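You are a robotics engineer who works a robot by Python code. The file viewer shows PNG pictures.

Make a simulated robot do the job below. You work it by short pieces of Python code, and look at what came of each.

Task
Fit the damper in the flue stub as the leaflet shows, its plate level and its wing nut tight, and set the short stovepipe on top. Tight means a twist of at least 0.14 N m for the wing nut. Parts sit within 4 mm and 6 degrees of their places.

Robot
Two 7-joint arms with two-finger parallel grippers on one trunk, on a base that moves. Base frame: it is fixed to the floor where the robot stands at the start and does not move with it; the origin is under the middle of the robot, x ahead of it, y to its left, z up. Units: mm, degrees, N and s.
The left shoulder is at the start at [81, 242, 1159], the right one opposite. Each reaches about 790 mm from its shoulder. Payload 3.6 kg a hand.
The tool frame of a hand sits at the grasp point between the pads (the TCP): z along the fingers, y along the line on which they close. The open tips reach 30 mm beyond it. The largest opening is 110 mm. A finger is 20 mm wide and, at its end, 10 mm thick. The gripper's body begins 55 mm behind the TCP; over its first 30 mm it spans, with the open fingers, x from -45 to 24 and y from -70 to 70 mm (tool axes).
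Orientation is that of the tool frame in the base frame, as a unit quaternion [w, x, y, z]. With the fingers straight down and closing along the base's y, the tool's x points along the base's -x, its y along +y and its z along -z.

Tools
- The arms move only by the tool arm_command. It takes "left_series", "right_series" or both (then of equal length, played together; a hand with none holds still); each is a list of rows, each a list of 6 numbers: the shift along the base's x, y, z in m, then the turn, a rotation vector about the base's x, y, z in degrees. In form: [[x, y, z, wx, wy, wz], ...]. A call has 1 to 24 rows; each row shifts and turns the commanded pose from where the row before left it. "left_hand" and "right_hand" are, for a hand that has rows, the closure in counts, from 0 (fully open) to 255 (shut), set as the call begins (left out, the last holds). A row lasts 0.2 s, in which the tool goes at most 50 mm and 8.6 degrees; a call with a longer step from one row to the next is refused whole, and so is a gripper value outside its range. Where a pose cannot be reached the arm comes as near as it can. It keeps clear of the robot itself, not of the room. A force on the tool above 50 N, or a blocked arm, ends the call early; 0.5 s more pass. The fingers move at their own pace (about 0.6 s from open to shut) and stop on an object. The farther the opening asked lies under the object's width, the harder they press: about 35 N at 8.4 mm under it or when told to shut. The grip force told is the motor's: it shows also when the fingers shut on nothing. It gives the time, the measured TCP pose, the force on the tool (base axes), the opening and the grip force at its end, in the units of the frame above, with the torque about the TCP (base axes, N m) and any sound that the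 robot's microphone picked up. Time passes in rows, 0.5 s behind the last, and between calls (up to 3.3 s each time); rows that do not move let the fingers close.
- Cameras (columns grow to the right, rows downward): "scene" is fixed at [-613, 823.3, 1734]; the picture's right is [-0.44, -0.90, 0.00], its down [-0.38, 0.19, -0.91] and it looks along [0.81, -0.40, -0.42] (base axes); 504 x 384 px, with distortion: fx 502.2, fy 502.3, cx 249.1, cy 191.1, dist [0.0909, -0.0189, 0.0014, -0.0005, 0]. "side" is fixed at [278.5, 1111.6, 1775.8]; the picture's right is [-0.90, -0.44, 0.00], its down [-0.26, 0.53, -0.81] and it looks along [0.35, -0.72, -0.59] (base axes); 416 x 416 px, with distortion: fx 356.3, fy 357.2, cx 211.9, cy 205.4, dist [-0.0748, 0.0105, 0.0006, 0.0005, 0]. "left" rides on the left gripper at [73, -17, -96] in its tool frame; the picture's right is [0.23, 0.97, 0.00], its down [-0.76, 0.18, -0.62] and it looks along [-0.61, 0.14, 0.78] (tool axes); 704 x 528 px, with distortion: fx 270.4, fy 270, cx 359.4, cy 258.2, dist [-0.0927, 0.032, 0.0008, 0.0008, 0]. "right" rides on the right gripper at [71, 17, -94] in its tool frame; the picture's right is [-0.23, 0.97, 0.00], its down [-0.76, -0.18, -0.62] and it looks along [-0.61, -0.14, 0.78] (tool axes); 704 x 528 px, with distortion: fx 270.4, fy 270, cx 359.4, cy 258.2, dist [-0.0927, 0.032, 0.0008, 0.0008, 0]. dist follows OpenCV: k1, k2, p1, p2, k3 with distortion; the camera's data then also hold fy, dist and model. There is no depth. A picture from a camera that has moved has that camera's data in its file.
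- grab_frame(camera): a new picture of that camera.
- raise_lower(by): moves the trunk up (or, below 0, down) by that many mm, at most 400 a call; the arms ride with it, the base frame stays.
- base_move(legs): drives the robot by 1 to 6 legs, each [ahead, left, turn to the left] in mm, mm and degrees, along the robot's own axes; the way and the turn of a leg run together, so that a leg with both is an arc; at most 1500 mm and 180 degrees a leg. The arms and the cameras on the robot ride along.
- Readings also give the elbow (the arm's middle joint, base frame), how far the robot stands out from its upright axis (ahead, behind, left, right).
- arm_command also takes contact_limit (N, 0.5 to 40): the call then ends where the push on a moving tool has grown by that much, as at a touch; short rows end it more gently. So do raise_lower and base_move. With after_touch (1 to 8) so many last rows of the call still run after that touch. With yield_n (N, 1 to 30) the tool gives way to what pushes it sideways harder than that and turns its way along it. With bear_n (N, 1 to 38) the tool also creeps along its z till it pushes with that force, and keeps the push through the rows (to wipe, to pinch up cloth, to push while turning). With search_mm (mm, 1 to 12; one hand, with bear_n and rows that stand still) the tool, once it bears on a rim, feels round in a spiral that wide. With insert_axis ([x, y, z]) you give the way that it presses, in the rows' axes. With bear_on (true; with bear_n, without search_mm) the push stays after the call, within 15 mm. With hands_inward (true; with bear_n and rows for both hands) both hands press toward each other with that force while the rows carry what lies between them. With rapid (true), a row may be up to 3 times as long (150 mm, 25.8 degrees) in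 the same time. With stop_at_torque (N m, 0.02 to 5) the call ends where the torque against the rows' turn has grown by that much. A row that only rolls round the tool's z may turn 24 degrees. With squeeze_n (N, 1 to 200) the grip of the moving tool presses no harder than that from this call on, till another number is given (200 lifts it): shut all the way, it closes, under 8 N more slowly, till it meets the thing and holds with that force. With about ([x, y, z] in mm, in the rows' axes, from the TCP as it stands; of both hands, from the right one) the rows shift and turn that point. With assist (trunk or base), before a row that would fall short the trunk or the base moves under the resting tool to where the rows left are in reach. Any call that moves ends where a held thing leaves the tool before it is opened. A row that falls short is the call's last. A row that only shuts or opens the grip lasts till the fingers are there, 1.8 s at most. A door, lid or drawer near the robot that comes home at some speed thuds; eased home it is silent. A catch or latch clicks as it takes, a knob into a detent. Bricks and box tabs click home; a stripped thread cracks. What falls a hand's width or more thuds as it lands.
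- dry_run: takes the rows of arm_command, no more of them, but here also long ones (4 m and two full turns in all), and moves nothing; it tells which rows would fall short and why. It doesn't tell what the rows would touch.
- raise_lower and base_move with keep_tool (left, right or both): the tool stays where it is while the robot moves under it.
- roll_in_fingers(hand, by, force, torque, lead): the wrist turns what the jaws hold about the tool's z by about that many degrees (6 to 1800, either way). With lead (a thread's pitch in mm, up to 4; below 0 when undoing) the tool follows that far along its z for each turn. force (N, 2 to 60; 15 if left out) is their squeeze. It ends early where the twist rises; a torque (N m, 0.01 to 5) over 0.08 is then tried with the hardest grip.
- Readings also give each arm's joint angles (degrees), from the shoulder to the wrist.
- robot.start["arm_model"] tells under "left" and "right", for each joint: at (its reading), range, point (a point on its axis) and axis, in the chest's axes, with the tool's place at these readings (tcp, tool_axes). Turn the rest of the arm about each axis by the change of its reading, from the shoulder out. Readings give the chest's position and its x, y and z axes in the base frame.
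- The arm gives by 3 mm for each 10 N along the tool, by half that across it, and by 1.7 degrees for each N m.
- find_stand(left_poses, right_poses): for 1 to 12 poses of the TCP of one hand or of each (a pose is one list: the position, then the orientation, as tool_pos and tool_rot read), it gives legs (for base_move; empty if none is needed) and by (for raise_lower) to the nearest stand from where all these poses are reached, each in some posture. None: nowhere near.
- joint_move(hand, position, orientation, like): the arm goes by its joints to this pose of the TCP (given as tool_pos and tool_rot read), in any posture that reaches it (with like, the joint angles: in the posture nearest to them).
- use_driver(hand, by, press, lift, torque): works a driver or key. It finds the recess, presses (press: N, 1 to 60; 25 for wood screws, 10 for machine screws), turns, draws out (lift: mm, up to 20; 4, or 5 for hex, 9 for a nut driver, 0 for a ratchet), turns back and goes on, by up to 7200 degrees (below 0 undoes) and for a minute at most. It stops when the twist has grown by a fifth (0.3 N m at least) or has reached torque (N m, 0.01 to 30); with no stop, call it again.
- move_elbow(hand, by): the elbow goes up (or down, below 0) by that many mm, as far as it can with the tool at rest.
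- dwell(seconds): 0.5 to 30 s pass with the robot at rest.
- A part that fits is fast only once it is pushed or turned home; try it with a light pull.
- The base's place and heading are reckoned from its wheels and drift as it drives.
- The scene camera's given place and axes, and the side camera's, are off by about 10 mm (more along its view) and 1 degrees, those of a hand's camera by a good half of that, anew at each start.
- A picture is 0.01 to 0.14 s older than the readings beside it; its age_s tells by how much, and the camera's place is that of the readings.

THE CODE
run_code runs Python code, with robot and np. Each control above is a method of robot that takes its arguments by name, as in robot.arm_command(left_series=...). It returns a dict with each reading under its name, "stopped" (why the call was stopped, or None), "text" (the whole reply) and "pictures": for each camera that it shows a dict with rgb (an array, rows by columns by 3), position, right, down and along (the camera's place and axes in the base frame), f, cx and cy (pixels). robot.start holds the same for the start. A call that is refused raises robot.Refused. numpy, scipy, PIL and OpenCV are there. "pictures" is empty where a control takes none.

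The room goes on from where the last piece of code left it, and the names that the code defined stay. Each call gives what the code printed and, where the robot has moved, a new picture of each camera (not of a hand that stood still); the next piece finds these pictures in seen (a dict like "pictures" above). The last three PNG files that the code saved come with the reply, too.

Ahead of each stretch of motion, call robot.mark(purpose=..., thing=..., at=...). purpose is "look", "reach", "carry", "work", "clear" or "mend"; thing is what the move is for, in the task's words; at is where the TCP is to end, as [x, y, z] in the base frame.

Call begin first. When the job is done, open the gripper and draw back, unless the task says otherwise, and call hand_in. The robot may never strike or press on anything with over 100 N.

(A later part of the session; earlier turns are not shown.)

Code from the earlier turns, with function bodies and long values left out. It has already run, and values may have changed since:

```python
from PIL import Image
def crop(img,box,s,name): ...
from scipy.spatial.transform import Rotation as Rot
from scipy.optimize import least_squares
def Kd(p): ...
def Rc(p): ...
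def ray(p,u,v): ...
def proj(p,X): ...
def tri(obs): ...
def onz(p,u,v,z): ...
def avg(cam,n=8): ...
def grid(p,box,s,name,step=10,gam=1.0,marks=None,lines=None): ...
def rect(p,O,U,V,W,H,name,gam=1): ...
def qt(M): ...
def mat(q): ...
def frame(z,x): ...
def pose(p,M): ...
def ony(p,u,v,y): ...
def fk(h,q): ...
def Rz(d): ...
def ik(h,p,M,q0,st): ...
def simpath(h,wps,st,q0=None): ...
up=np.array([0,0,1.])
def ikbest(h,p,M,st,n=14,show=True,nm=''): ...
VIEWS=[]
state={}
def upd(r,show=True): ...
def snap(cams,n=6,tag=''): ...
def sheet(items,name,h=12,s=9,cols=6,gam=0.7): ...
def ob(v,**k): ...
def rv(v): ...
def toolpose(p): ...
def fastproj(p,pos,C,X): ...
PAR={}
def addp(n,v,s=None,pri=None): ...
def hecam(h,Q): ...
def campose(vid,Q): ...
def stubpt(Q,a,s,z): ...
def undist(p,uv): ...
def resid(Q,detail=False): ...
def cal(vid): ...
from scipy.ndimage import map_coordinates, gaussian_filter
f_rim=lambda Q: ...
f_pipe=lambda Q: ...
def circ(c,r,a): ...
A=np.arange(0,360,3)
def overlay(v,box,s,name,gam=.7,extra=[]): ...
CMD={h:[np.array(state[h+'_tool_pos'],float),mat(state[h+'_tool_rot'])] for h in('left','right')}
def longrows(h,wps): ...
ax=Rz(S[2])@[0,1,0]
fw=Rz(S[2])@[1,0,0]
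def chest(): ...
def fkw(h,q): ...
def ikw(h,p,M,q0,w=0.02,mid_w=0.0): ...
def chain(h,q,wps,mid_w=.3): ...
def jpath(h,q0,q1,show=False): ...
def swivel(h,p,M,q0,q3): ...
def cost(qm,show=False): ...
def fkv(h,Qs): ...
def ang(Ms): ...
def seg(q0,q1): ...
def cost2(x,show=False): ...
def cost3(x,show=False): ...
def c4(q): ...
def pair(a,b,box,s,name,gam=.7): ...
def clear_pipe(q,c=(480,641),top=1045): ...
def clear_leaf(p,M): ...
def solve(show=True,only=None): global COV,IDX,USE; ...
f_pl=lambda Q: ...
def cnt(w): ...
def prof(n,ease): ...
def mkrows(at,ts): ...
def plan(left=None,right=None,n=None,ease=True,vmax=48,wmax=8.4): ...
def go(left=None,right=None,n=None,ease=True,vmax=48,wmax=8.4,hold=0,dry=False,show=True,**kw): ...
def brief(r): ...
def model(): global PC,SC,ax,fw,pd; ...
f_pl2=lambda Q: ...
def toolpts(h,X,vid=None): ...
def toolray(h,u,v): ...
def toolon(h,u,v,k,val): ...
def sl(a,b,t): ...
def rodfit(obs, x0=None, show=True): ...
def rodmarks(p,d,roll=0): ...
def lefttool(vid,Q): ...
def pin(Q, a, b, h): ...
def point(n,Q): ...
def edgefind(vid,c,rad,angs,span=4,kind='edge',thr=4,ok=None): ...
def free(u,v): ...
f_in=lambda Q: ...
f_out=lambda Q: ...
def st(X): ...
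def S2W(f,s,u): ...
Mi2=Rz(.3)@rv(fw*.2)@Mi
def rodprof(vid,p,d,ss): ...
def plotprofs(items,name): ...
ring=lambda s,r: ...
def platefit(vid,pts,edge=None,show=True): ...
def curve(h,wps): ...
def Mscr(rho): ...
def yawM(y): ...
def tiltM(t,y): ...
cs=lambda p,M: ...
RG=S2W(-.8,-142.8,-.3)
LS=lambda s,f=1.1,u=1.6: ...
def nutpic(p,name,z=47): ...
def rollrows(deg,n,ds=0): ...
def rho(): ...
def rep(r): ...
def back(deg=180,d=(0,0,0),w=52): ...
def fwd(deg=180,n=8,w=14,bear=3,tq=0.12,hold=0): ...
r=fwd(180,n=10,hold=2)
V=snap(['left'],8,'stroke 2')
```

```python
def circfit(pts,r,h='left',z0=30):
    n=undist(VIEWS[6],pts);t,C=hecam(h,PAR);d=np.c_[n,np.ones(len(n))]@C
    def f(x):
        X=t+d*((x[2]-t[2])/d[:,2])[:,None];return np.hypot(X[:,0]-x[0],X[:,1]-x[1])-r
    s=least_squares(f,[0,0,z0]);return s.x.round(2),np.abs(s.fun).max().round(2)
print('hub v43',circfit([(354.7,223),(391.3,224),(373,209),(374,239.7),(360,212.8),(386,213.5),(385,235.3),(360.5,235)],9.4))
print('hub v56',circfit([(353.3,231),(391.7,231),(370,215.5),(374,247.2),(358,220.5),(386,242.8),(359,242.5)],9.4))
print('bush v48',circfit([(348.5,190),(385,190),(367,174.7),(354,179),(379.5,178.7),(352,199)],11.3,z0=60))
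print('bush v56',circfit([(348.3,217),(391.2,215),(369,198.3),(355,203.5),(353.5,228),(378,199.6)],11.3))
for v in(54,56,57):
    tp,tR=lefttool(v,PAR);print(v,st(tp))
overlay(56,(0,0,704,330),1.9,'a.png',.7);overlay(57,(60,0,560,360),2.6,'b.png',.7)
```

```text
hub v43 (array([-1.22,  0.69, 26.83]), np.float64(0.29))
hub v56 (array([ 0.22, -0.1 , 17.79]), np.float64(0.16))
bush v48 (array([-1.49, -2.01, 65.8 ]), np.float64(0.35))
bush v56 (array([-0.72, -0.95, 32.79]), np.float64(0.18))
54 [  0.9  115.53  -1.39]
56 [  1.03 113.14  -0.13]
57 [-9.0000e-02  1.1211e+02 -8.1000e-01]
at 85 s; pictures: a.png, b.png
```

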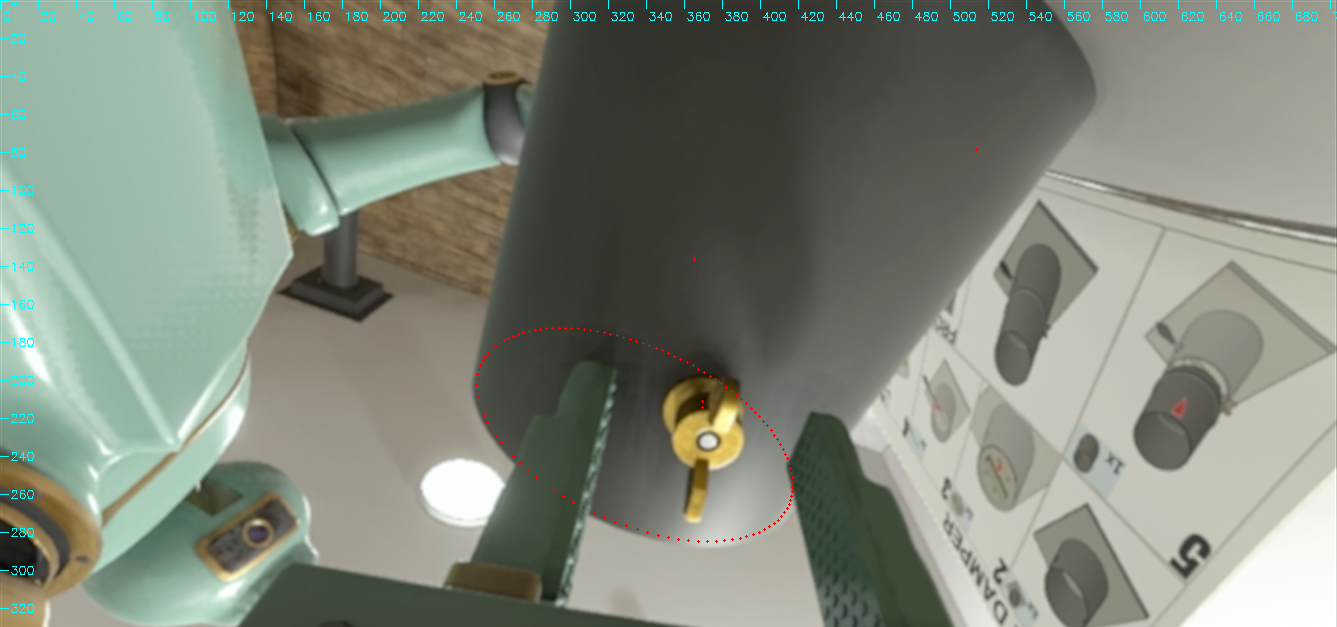

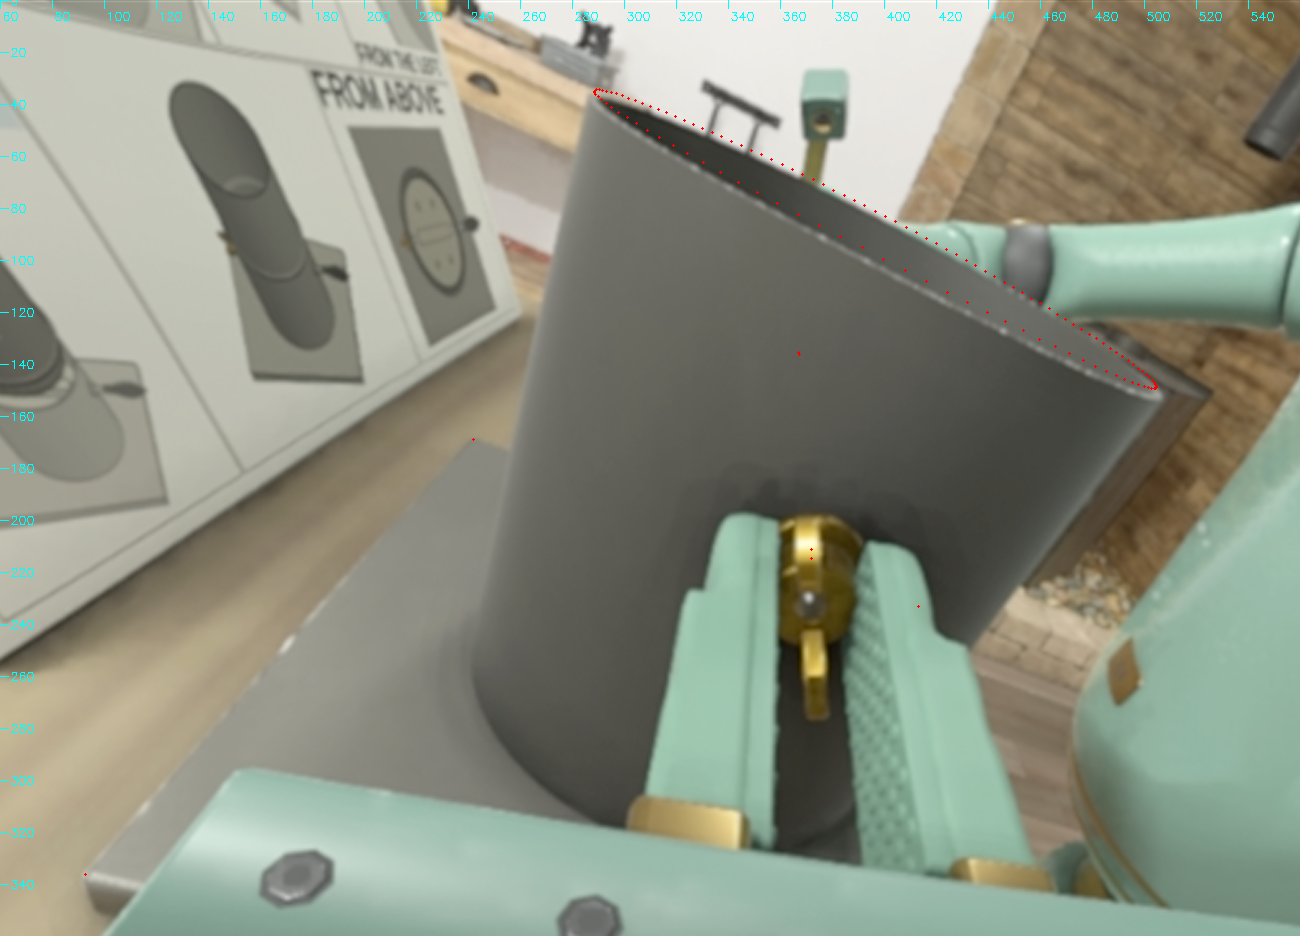

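```python
def back(deg=180,d=(0,0,0),w=52):
    n=int(np.ceil(deg/23.5))
    rows=[[0.]*6]+[[float(v) for v in np.r_[(fw*d[0]+ax*d[1]+up*d[2])/1000/n,ax*deg/n]]]*n
    r=upd(robot.arm_command(left_series=rows,left_hand=cnt(w)),False);return r
def fwd(deg=180,n=8,w=11,tq=0.12,hold=0,ds=.5,**kw):
    r=upd(robot.arm_command(left_series=[[0.]*6]*2+rollrows(deg,n,ds)+[[0.]*6]*hold,left_hand=cnt(w),stop_at_torque=tq,**kw),False);rep(r);return r
def strip(ids,name,box=(340,180,405,270),s=6):
    o=[]
    for v in ids:
        grid(VIEWS[v],box,s,name,10,.65,marks=toolpts('left',[(0,0,23),(0,0,31)]));o.append(np.array(Image.open(name)))
    Image.fromarray(np.hstack(o)).save(name)
OPEN=[56]
def cyc(k,deg=180,d=(0,0,0),**kw):
    for i in range(k):
        r=back(deg if i==0 else 180,d if i==0 else (0,0,0))
        if r['stopped']: rep(r);return False
        OPEN.append(snap(['left'],5,'open')['left']['id'])
        r=fwd(deg if i==0 else 180,n=9 if (deg>185 and i==0) else 8,**kw)
        if r['stopped']: return False
    return True
cyc(3,195,(0,4.3,0))
V=snap(['left','right'],5,'stroke')
strip(OPEN[-4:],'a.png',s=5);strip([57,V['left']['id']],'b.png',s=8)
```

```text
view 58 left open
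t=90.5 L [1.38, 116.58, -0.49] rho 350.0 q7 -145.0 w 16.7 F [-0.34, 2.28, -0.2] M [0.04, 0.02, -0.01] | R F [0.73, -1.13, 1.8] M [0.04, -0.03, -0.04] []
view 59 left open
t=95.7 L [0.79, 114.15, -0.89] rho 350.1 q7 -144.7 w 16.9 F [-0.1, 3.76, 0.0] M [0.05, 0.07, -0.01] | R F [1.23, -1.82, 0.3] M [-0.05, -0.03, -0.07] []
view 60 left open
t=100.9 L [1.08, 115.31, -0.19] rho 350.3 q7 -144.1 w 16.1 F [-0.54, 2.32, 0.2] M [-0.01, 0.05, -0.02] | R F [-0.11, -1.3, 0.4] M [0.04, -0.02, -0.06] []
view 61 left stroke
view 62 right stroke
at 101 s; pictures: scene, right, side, a.png, b.png
```

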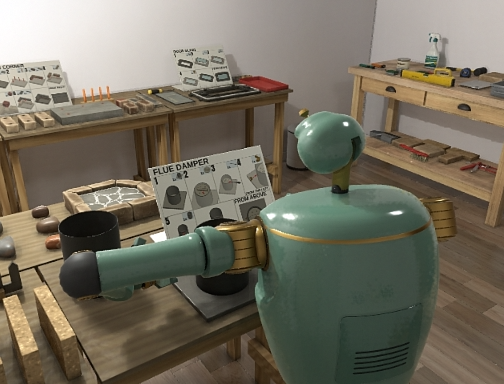

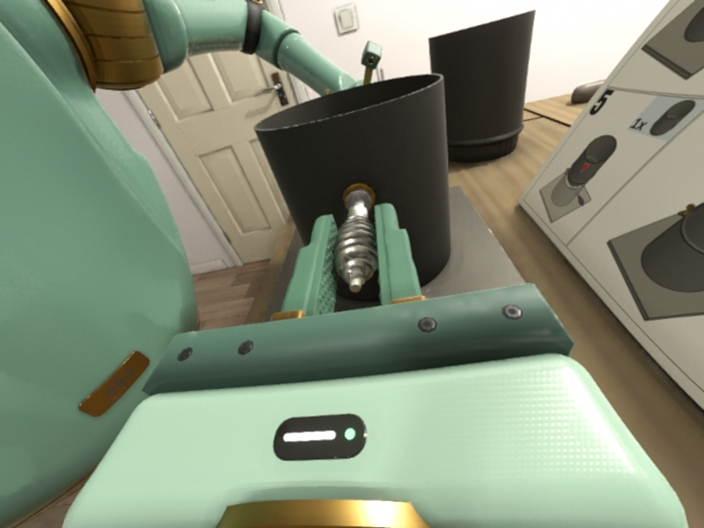

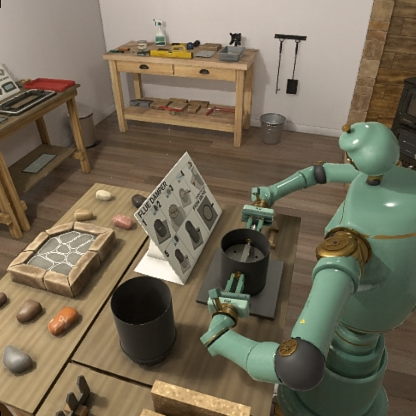

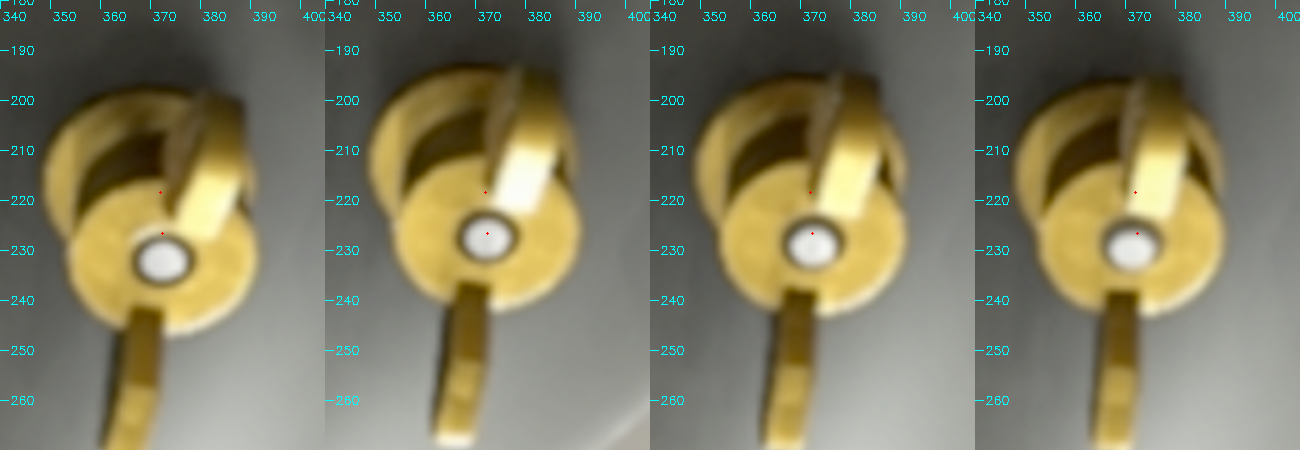

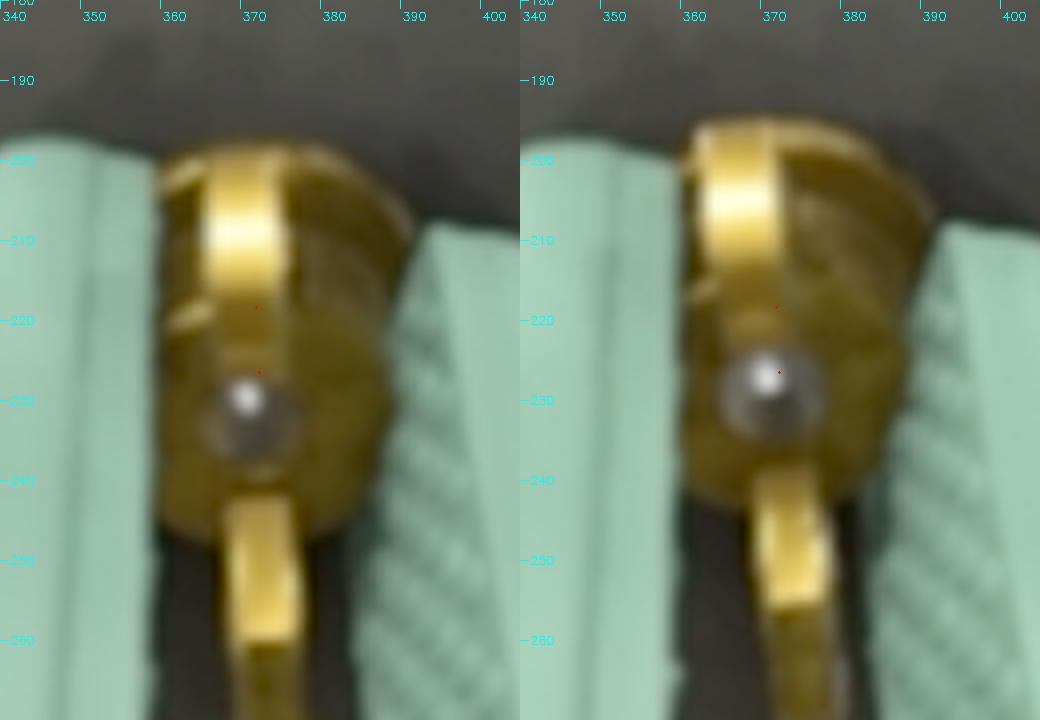

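```python
cyc(5,180,(0,.5,0))
V=snap(['left','right'],5,'stroke')
strip(OPEN[-5:],'a.png',s=4.2);strip([61,V['left']['id']],'b.png',s=8)
```

```text
view 63 left open
t=106.1 L [1.68, 113.39, -0.29] rho 349.9 q7 -144.5 w 16.2 F [-0.86, 0.95, 0.1] M [0.11, 0.01, -0.09] | R F [-0.01, -1.32, 0.9] M [0.02, 0.01, -0.23] []
view 64 left open
t=111.2 L [0.47, 112.17, 0.21] rho 350.0 q7 -145.1 w 16.0 F [0.43, 2.06, -0.1] M [-0.04, -0.0, -0.03] | R F [2.33, -1.89, 0.5] M [-0.06, -0.02, -0.03] []
view 65 left open
t=116.5 L [0.95, 111.38, -1.49] rho 350.2 q7 -145.0 w 16.1 F [2.18, 0.36, 0.5] M [0.03, 0.02, 0.04] | R F [2.11, -1.35, 0.9] M [0.0, -0.04, 0.09] []
view 66 left open
t=121.6 L [0.79, 111.01, -0.99] rho 316.5 q7 -112.0 w 16.3 F [1.22, 0.01, 0.6] M [0.04, -0.21, -0.01] | R F [2.89, 0.34, -0.5] M [0.01, 0.18, 0.01] ['stopped in row 10 (left hand): the torque grew by the amount asked; the commanded pose is now the measured one']
view 67 left stroke
view 68 right stroke
at 122 s; pictures: scene, right, left, side, a.png, b.png
```

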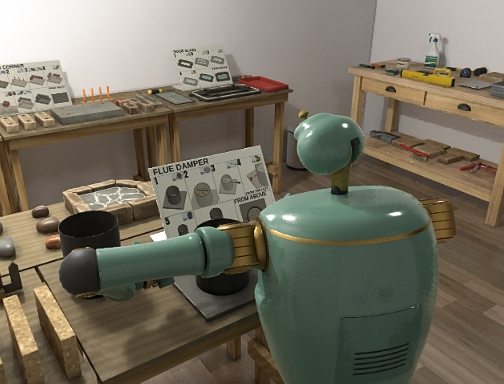

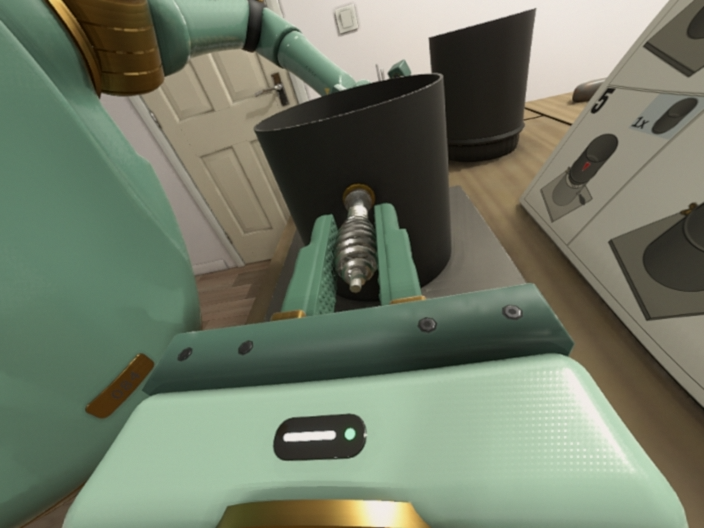

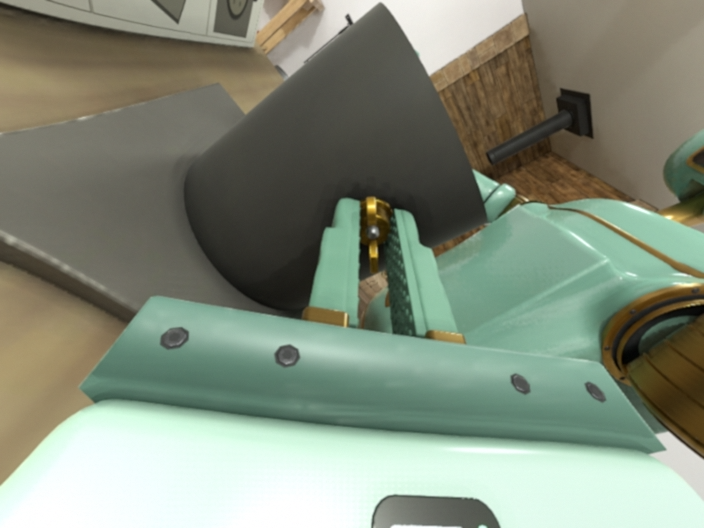

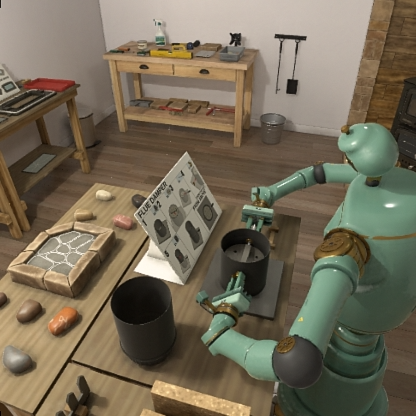

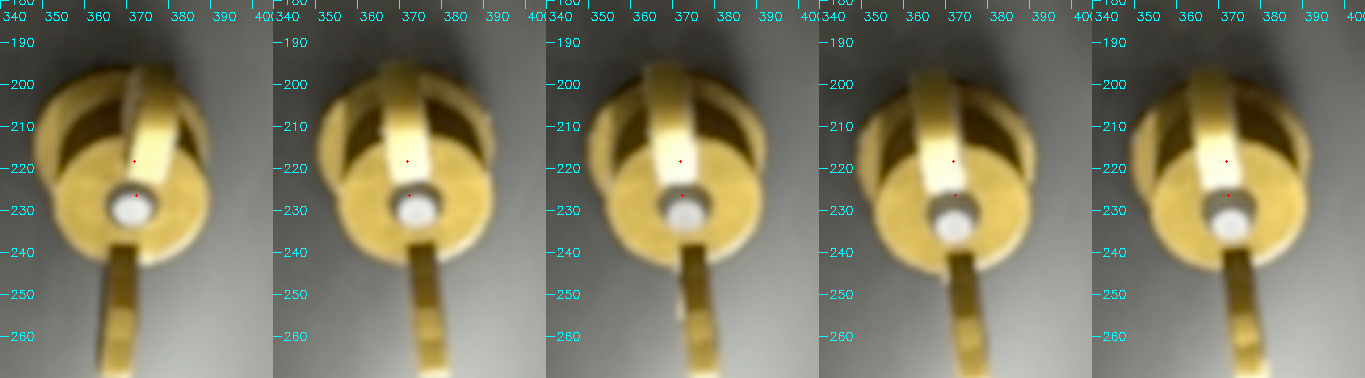

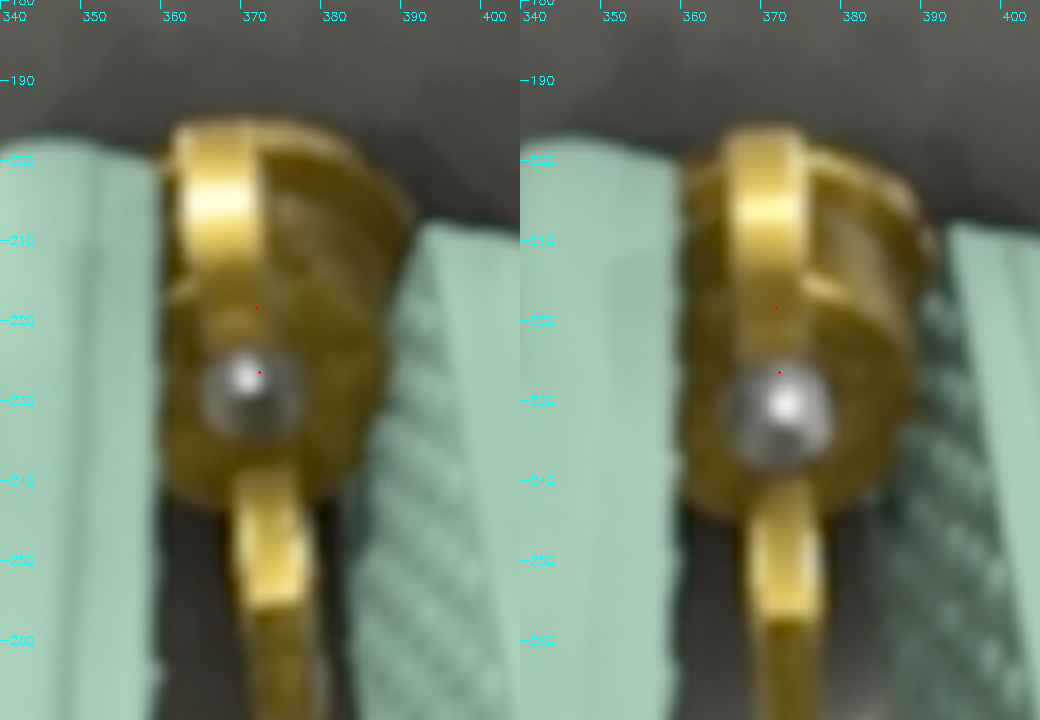

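```python
def ringfit(vid,init,r,angs,sign,span=1.6,show=False):
    g=gaussian_filter(VIEWS[vid]['rgb'].astype(float)[...,0]-VIEWS[vid]['rgb'].astype(float)[...,2]*(1.0 if sign==-1 else 0),.5);x=np.array(init,float)
    for it in range(3):
        pts=[]
        for a in np.radians(angs):
            rr=np.linspace(r-span,r+span,41);uv=toolpts('left',np.c_[x[0]+rr*np.cos(a),x[1]+rr*np.sin(a),np.full(41,x[2])])
            s=map_coordinates(g,[uv[:,1],uv[:,0]],order=3);d=-np.gradient(s);i=np.argmax(d)
            if 1<i<39: pts.append(uv[i])
        x,e=circfit(pts,r,z0=x[2])
    return x,e,np.array(pts)
grid(VIEWS[66],(340,190,400,255),16,'a.png',10,.65)
grid(VIEWS[56],(340,190,400,255),16,'b.png',10,.65)
grid(VIEWS[67],(345,185,400,250),16,'c.png',10,.55)
```

```text
at 122 s; pictures: a.png, b.png, c.png
```

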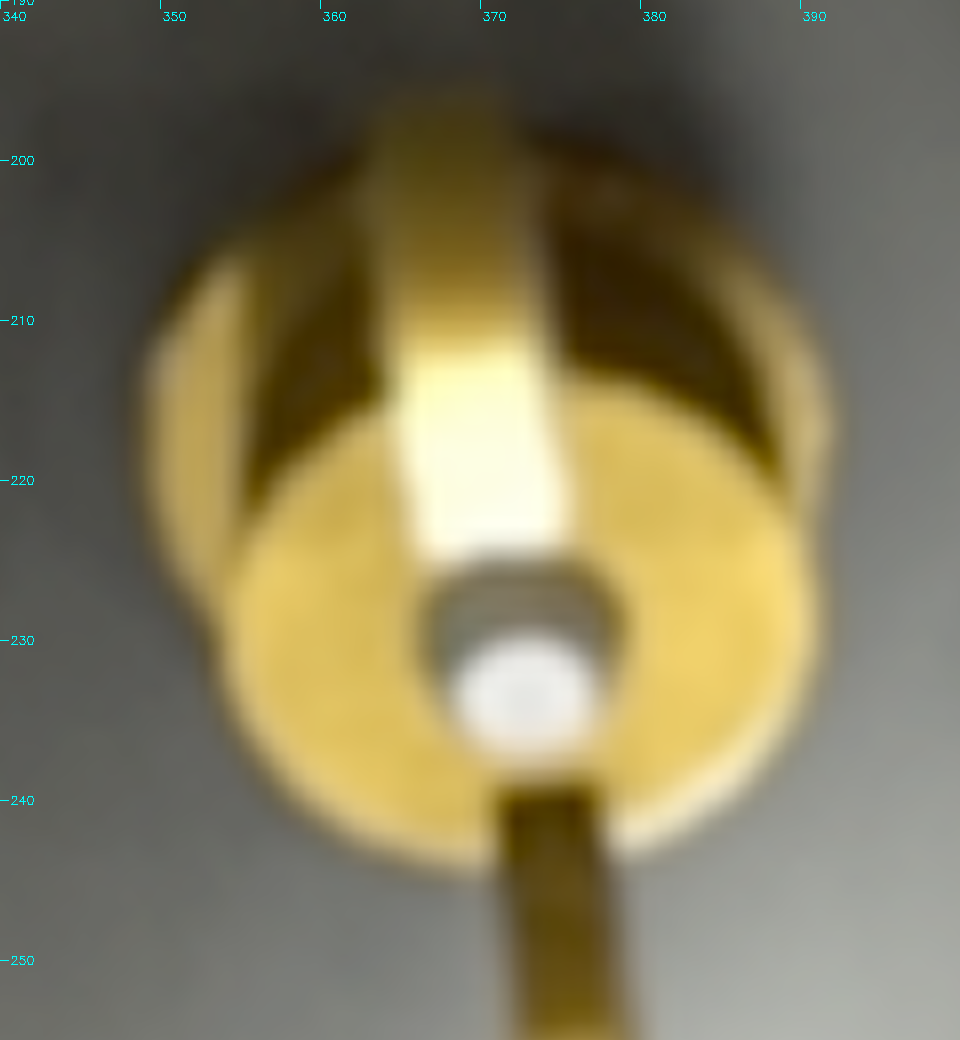

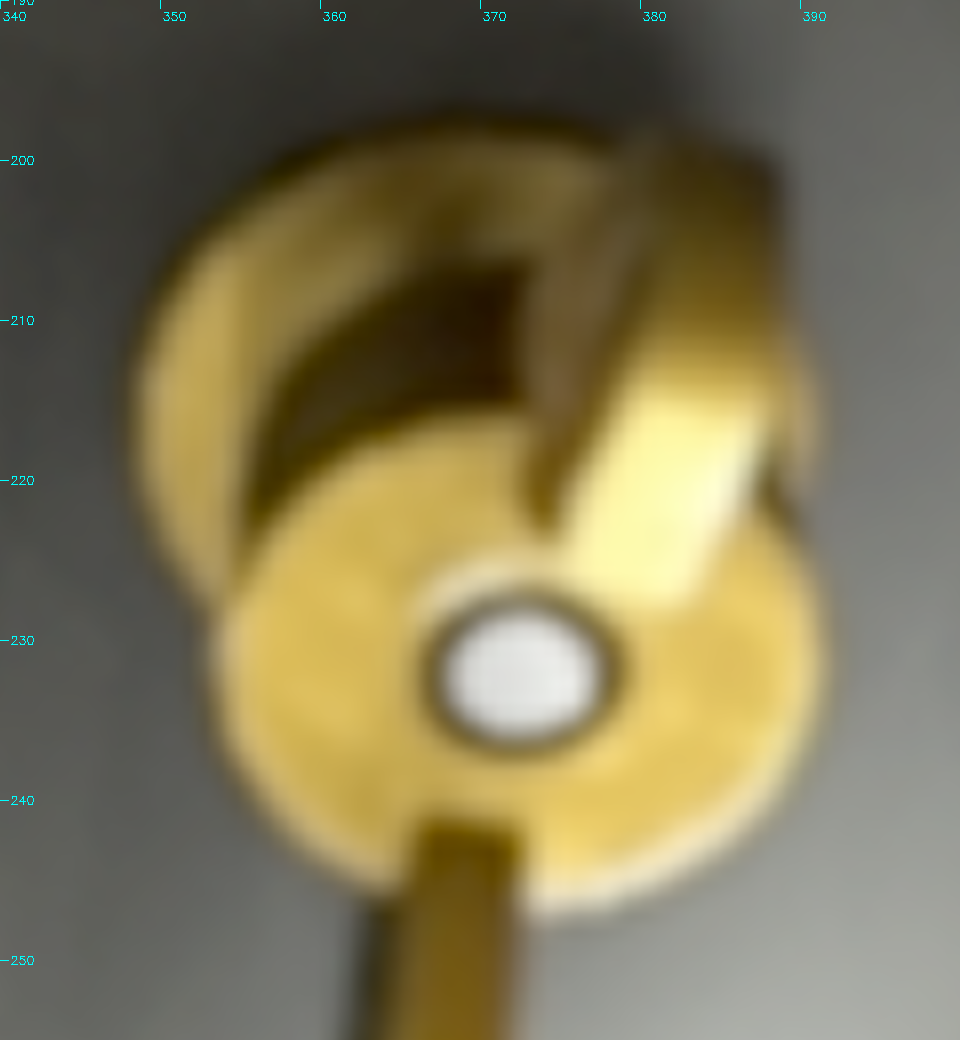

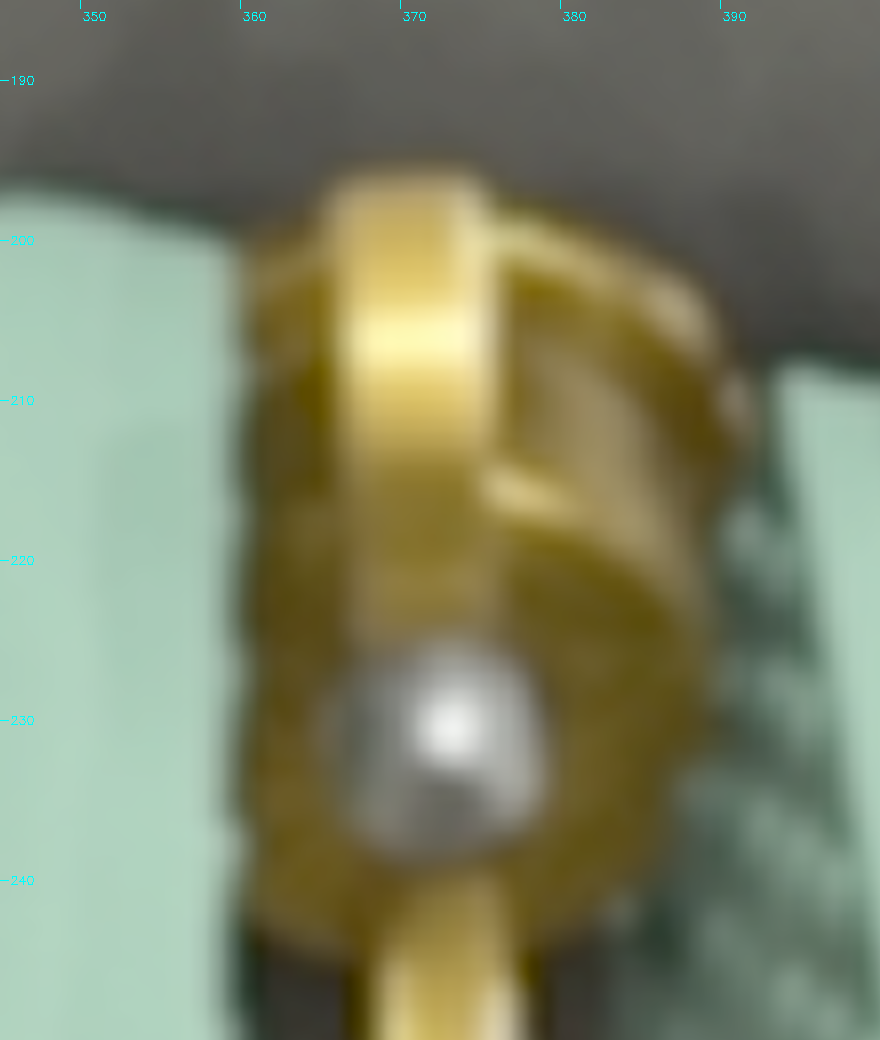

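```python
V=snap(['side','right'],8,'seated');sid=V['side']['id']
def pair(a,b,box,s,name,gam=.7):
    o=[]
    for p in(a,b):
        grid(p,box,s,name,10,gam);o.append(np.array(Image.open(name)))
    Image.fromarray(np.hstack(o)).save(name)
pair(VIEWS[53],V['right'],(325,180,390,300),9,'a.png',.8)
def platemarks(roll,fit=(0.2,.7,-1.5)):
    P=PAR['plate'];s=PAR['slv'];W=lambda a,b,h:S2W(*fit)+rv(ax*roll)@(ax*a-fw*b+up*(h-8.3))
    return [W(a*P[4],b*P[5],0) for a in(-1,1) for b in(-1,1)]+[W(a*50,b*s[1],s[2]) for a in(-1,1) for b in(-1,1)]+[W(68.3*np.cos(t),68.3*np.sin(t),0) for t in np.radians(range(0,360,10))]
grid(V['side'],(215,222,275,285),16,'b.png',10,.6,marks=proj(cal(sid),platemarks(0)+list(circ(*f_rim(PAR),A[::2]))))
```

```text
view 69 side seated
view 70 right seated
at 122 s; pictures: a.png, b.png
```

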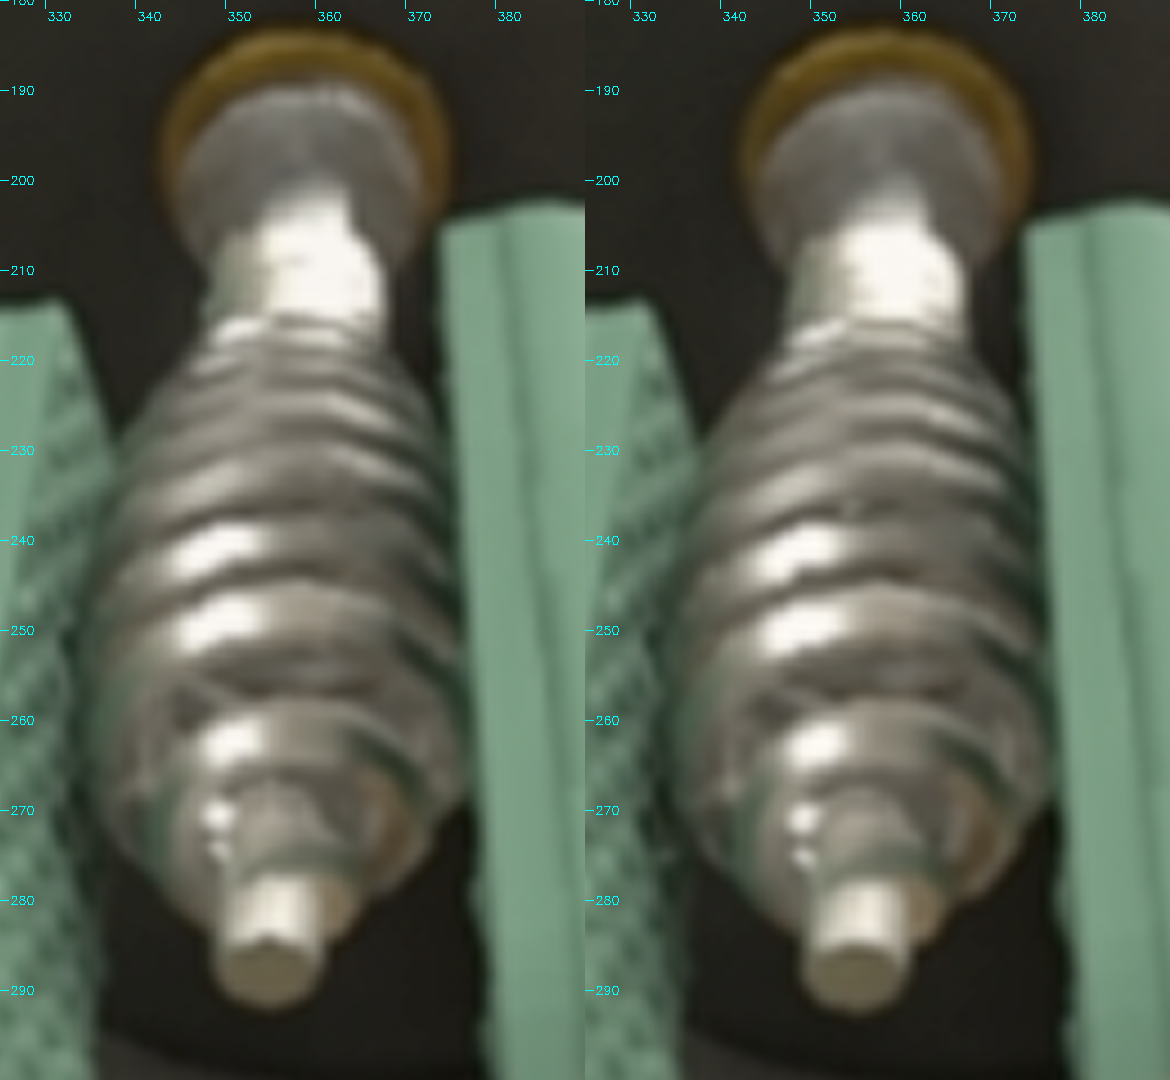

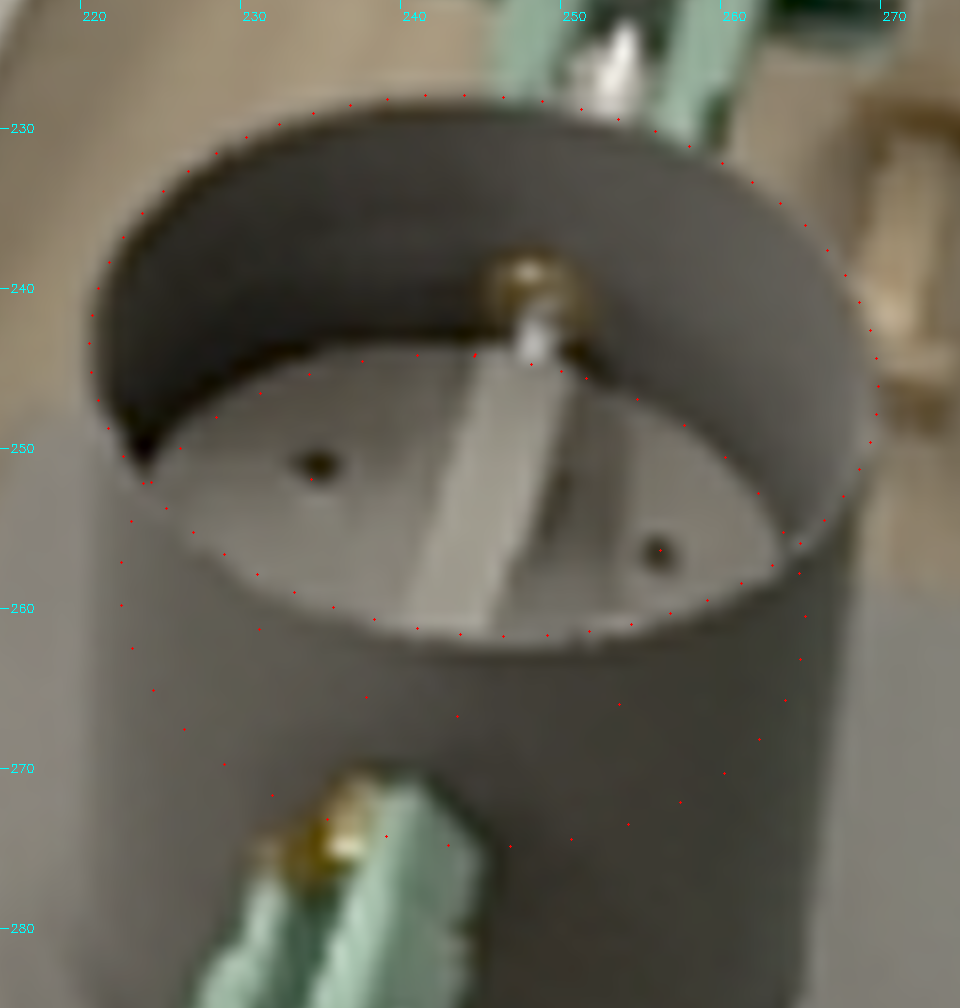

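```python
robot.mark(purpose='work',thing='wing nut tight',at=[float(v) for v in state['left_tool_pos']])
r=upd(robot.arm_command(left_series=rollrows(10,16),stop_at_torque=0.42),False);rep(r)
print(r['text'][-400:])
```

```text
t=125.4 L [0.61, 111.14, -0.99] rho 325.7 q7 -120.9 w 16.2 F [1.18, -0.19, 0.6] M [-0.02, 0.19, 0.0] | R F [1.46, 1.49, 0.5] M [0.02, -0.19, -0.02] []
, -33.2, 48.0, -109.8]
right_elbow: [410.2, -210.5, 1007.4]
left joints allow a turn about the tool's z of: [50.0, -360.0]
trunk travel left (down, up): [-263.0, 501.0]
robot x, y, heading: [132.9, 200.0, -9.8]
stands out: [532.0, 314.0, 614.0, 422.0]
chest position: [197.5, 188.7, 1146.2]
chest axes: [[0.9681, -0.1672, -0.1866], [0.1701, 0.9854, -0.0005], [0.184, -0.0313, 0.9824]]
stops so far: 1
at 125 s; pictures: scene, right, left, side
```

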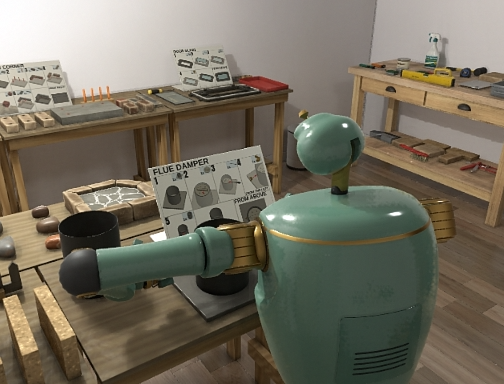

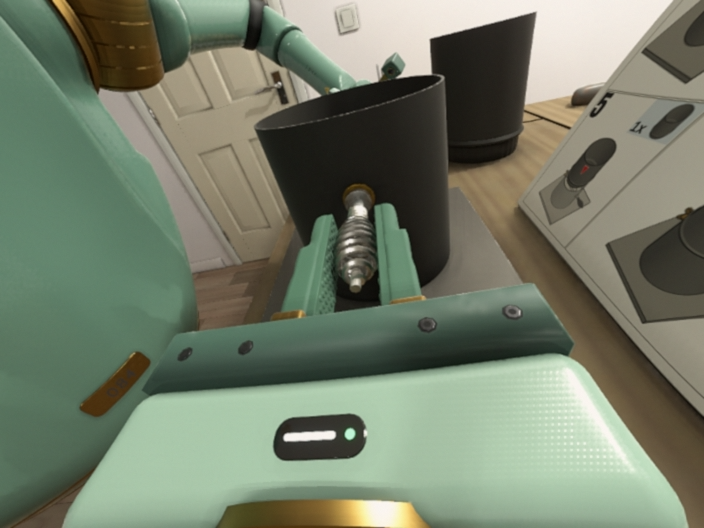

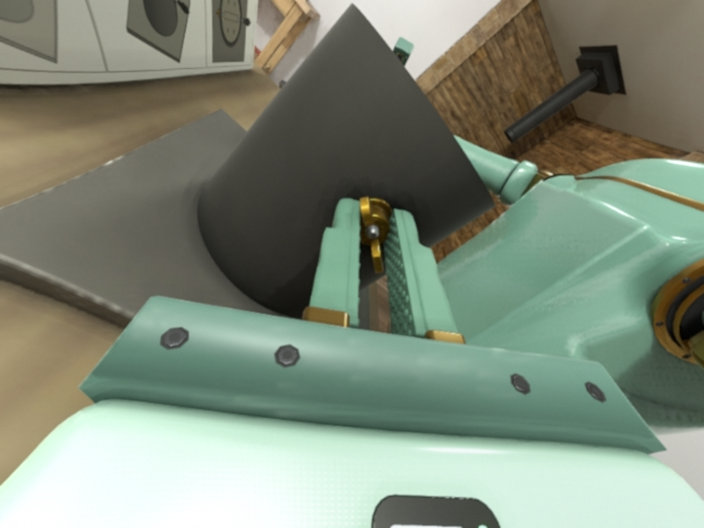

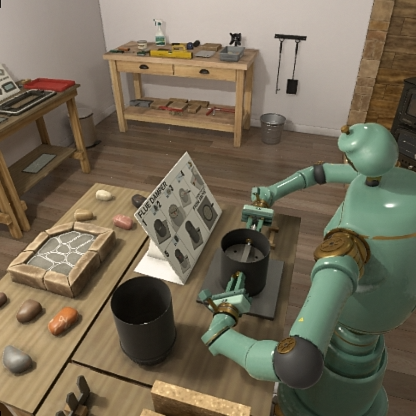

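```python
r=upd(robot.arm_command(left_series=rollrows(1.5,2)+[[0.]*6]*2),False);rep(r)
V=snap(['side','right','left'],10,'tight');sid=V['side']['id']
def blob(p,u,v,h=2.6):
    g=p['rgb'].astype(float).mean(2)
    for it in range(4):
        xs,ys=np.meshgrid(np.arange(-h,h+.01,.2),np.arange(-h,h+.01,.2));s=map_coordinates(g,[v+ys,u+xs],order=3);rr=np.hypot(xs,ys)
        ring=(rr>h-.5)&(rr<=h);B=np.linalg.lstsq(np.c_[np.ones(ring.sum()),xs[ring],ys[ring]],s[ring],rcond=None)[0]
        w=np.clip(B[0]+B[1]*xs+B[2]*ys-s,0,None)**2*(rr<=h);u+=(w*xs).sum()/w.sum();v+=(w*ys).sum()/w.sum()
    return np.array([u,v])
def sideroll(p):
    a,b=blob(p,234.9,251.3),blob(p,256.1,256.6);c=cal(p['id']);best=None
    for roll in np.arange(-15,15,.1):
        m=proj(c,platemarks(roll)[:2]);e=abs((m[0]-m[1])[1]-(a-b)[1])
        if best is None or e<best[0]: best=(e,round(roll,1))
    return a.round(2),b.round(2),best[1]
print(sideroll(VIEWS[69]),sideroll(V['side']))
grid(V['side'],(215,222,275,285),14,'a.png',10,.6)
```

```text
t=126.3 L [0.61, 111.14, -0.99] rho 327.3 q7 -122.7 w 16.3 F [0.82, -1.66, -0.08] M [0.07, 0.2, 0.03] | R F [2.45, 1.03, 0.03] M [0.02, -0.22, -0.04] []
view 71 side tight
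view 72 right tight
view 73 left tight
(array([234.91, 251.19]), array([256.21, 256.69]), np.float64(-3.8)) (array([234.79, 251.1 ]), array([256.05, 256.96]), np.float64(-5.1))
at 126 s; pictures: scene, side, a.png
```

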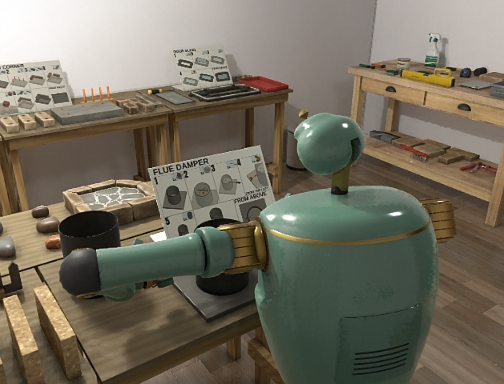

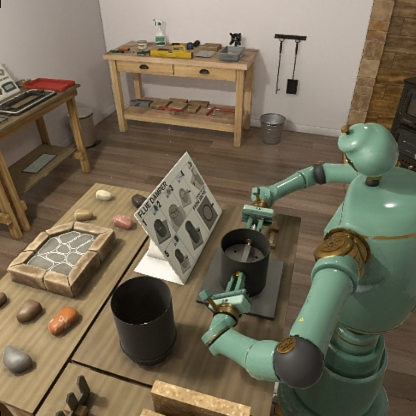

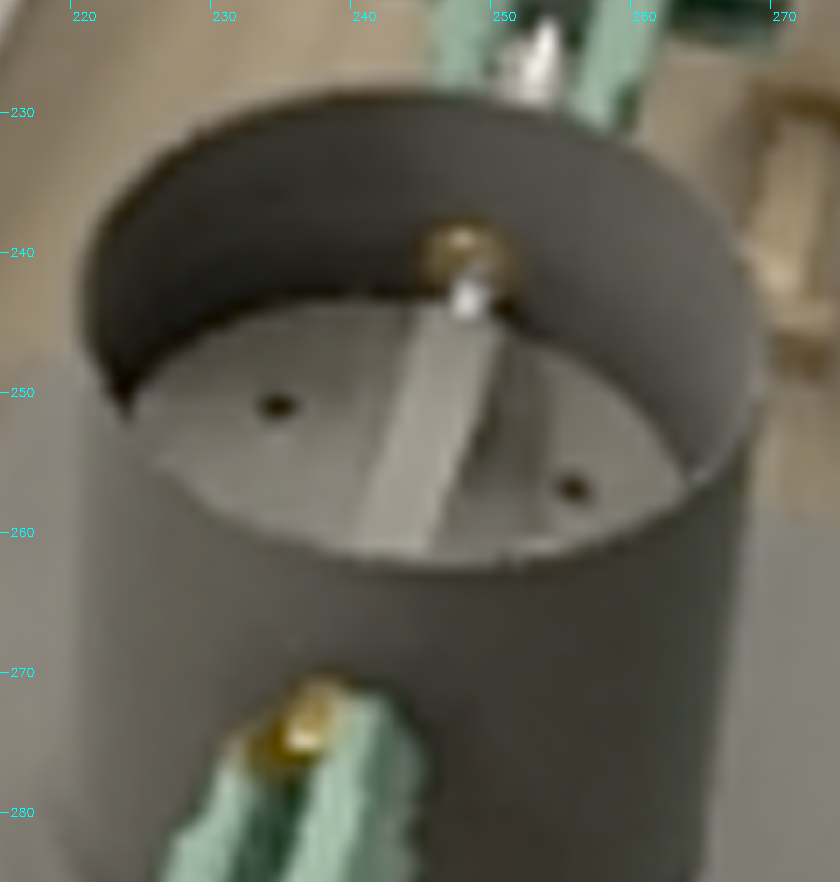

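```python
CMD['left']=[np.array(state['left_tool_pos'],float),Mscr(327.3)]
CMD['right']=[np.array(RG-fw*1.25+up*.3),Mi2]
print(st(CMD['left'][0]),np.degrees(Rot.from_matrix(mat(state['left_tool_rot'])@CMD['left'][1].T).as_rotvec()).round(2))
Mp=yawM(-80.85)
W3=[(S2W(.6,140,0),Mscr(327.3)),(S2W(8,160,45),tiltM(78,-53)),(S2W(25,160,115),tiltM(50,-62))]
W4=[([660,610,1112],tiltM(18,-75)),([755,682,1100],Mp),([762.5,686.5,1033],Mp)]
q=chain('left',np.array(state['left_joint angles']),W3+W4+[([750,660,1100],Mp),([700,520,1230],Mp),(S2W(76,0,270),Mp),(S2W(76,0,210),Mp)])
o=plan(W3);print(len(o['left'][0]),[cs(p,M) for p,M in o['left'][1]])
print(robot.dry_run(left_series=longrows('left',W3+W4+[([750,660,1100],Mp),([700,520,1230],Mp),(S2W(76,0,270),Mp),(S2W(76,0,210),Mp)]))['text'])
n=len(o['left'][0])
rowsL=[[0.]*6]+o['left'][0]
rowsR=[[0.]*6]*3+[[0,0,0]+[float(v) for v in ax*4.3/5]]*5+[[0.]*6]*(n+1-8)
robot.mark(purpose='clear',thing='wing nut; the right hand levels the damper plate by its handle',at=[float(v) for v in W3[-1][0]])
r=upd(robot.arm_command(left_series=rowsL,right_series=rowsR,left_hand=cnt(44)),False)
if not r['stopped']: CMD['left']=[np.array(W3[-1][0]),W3[-1][1]];CMD['right'][1]=rv(ax*4.3)@CMD['right'][1]
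brief(r)
V=snap(['left','side'],8,'level check');print(sideroll(V['side']))
vid=V['left']['id'];grid(V['left'],(260,40,480,260),5,'a.png',10,.6,marks=proj(cal(vid),platemarks(0)+list(circ(*f_rim(PAR),A[::2]))))
```

```text
[  0.61 111.14  -0.99] [ 0.03 -0.01  0.11]
   [509. 483. 972.] [  68.  103.  -99.  115.  -10.   76. -124.] err 0.0 elbow [ 271.  736. 1163.]
   [ 513.  504. 1017.] [  68.  112.  -85.  118.  -20.   73. -109.] err 0.0 elbow [ 233.  731. 1195.]
   [ 530.  507. 1087.] [ 59. 118. -49. 122. -45.  75. -79.] err 0.0 elbow [ 227.  719. 1241.]
   [ 660  610 1112] [  -0.  122.    3.   83.  -69.   97. -101.] err 0.0 elbow [ 361.  672. 1303.]
   [ 755  682 1100] [ -36.  137.   12.   43.  -71.  106. -128.] err 0.0 elbow [ 479.  597. 1281.]
   [ 762.  686. 1033.] [ -43.  133.   18.   46.  -71.   96. -121.] err 0.0 elbow [ 485.  610. 1251.]
   [ 750  660 1100] [ -32.  135.   17.   51.  -77.  104. -120.] err 0.0 elbow [ 466.  606. 1289.]
   [ 700  520 1230] [ -15.  144.   24.   68.  -82.  119. -107.] err 0.0 elbow [ 421.  572. 1365.]
   [ 606.  357. 1242.] [-12. 146.  47.  92. -79. 117. -71.] err 0.0 elbow [ 404.  559. 1384.]
   [ 606.  357. 1182.] [-19. 139.  53. 102. -83. 110. -60.] err 0.0 elbow [ 427.  584. 1351.]
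8 [21, 34, 50, 60, 65, 70, 75, 78, 79]
every row is in reach
time_s: 128.7
left_tool_pos: [531.8, 507.5, 1088.5]
left_tool_rot: [0.322, 0.776, -0.469, 0.271]
left_ft_force: [0.6, -0.2, -0.3]
left_moment: [0.02, 0.0, 0.0]
left_grip_width: 44.2
left_gripper_force: 0.1
left_joint angles: [61.3, 116.2, -50.9, 121.5, -47.8, 75.7, -77.8]
left_elbow: [229.2, 722.5, 1234.7]
right_tool_pos: [552.1, 205.1, 971.9]
right_tool_rot: [0.553, -0.478, -0.522, -0.44]
right_ft_force: [1.2, 1.7, -0.6]
right_moment: [0.05, 0.0, -0.02]
right_grip_width: 23.0
right_gripper_force: 35.4
right_joint angles: [72.6, 27.2, -84.5, 95.2, -32.0, 47.7, -106.3]
right_elbow: [408.9, -212.0, 1011.8]
left joints allow a turn about the tool's z of: [100.0, -300.0]
right joints allow a turn about the tool's z of: [340.0, -80.0]
stops so far: 1
left meas-cmd [1.9 0.4 1.2] [ 0.21 -0.03 -0.27]
right meas-cmd [ 0.8  1.4 -0.2] [-0.26 -0.37 -0.45]
view 74 left level check
view 75 side level check
(array([234.86, 251.47]), array([256.48, 256.43]), np.float64(-1.8))
at 129 s; pictures: scene, right, left, side, a.png
```

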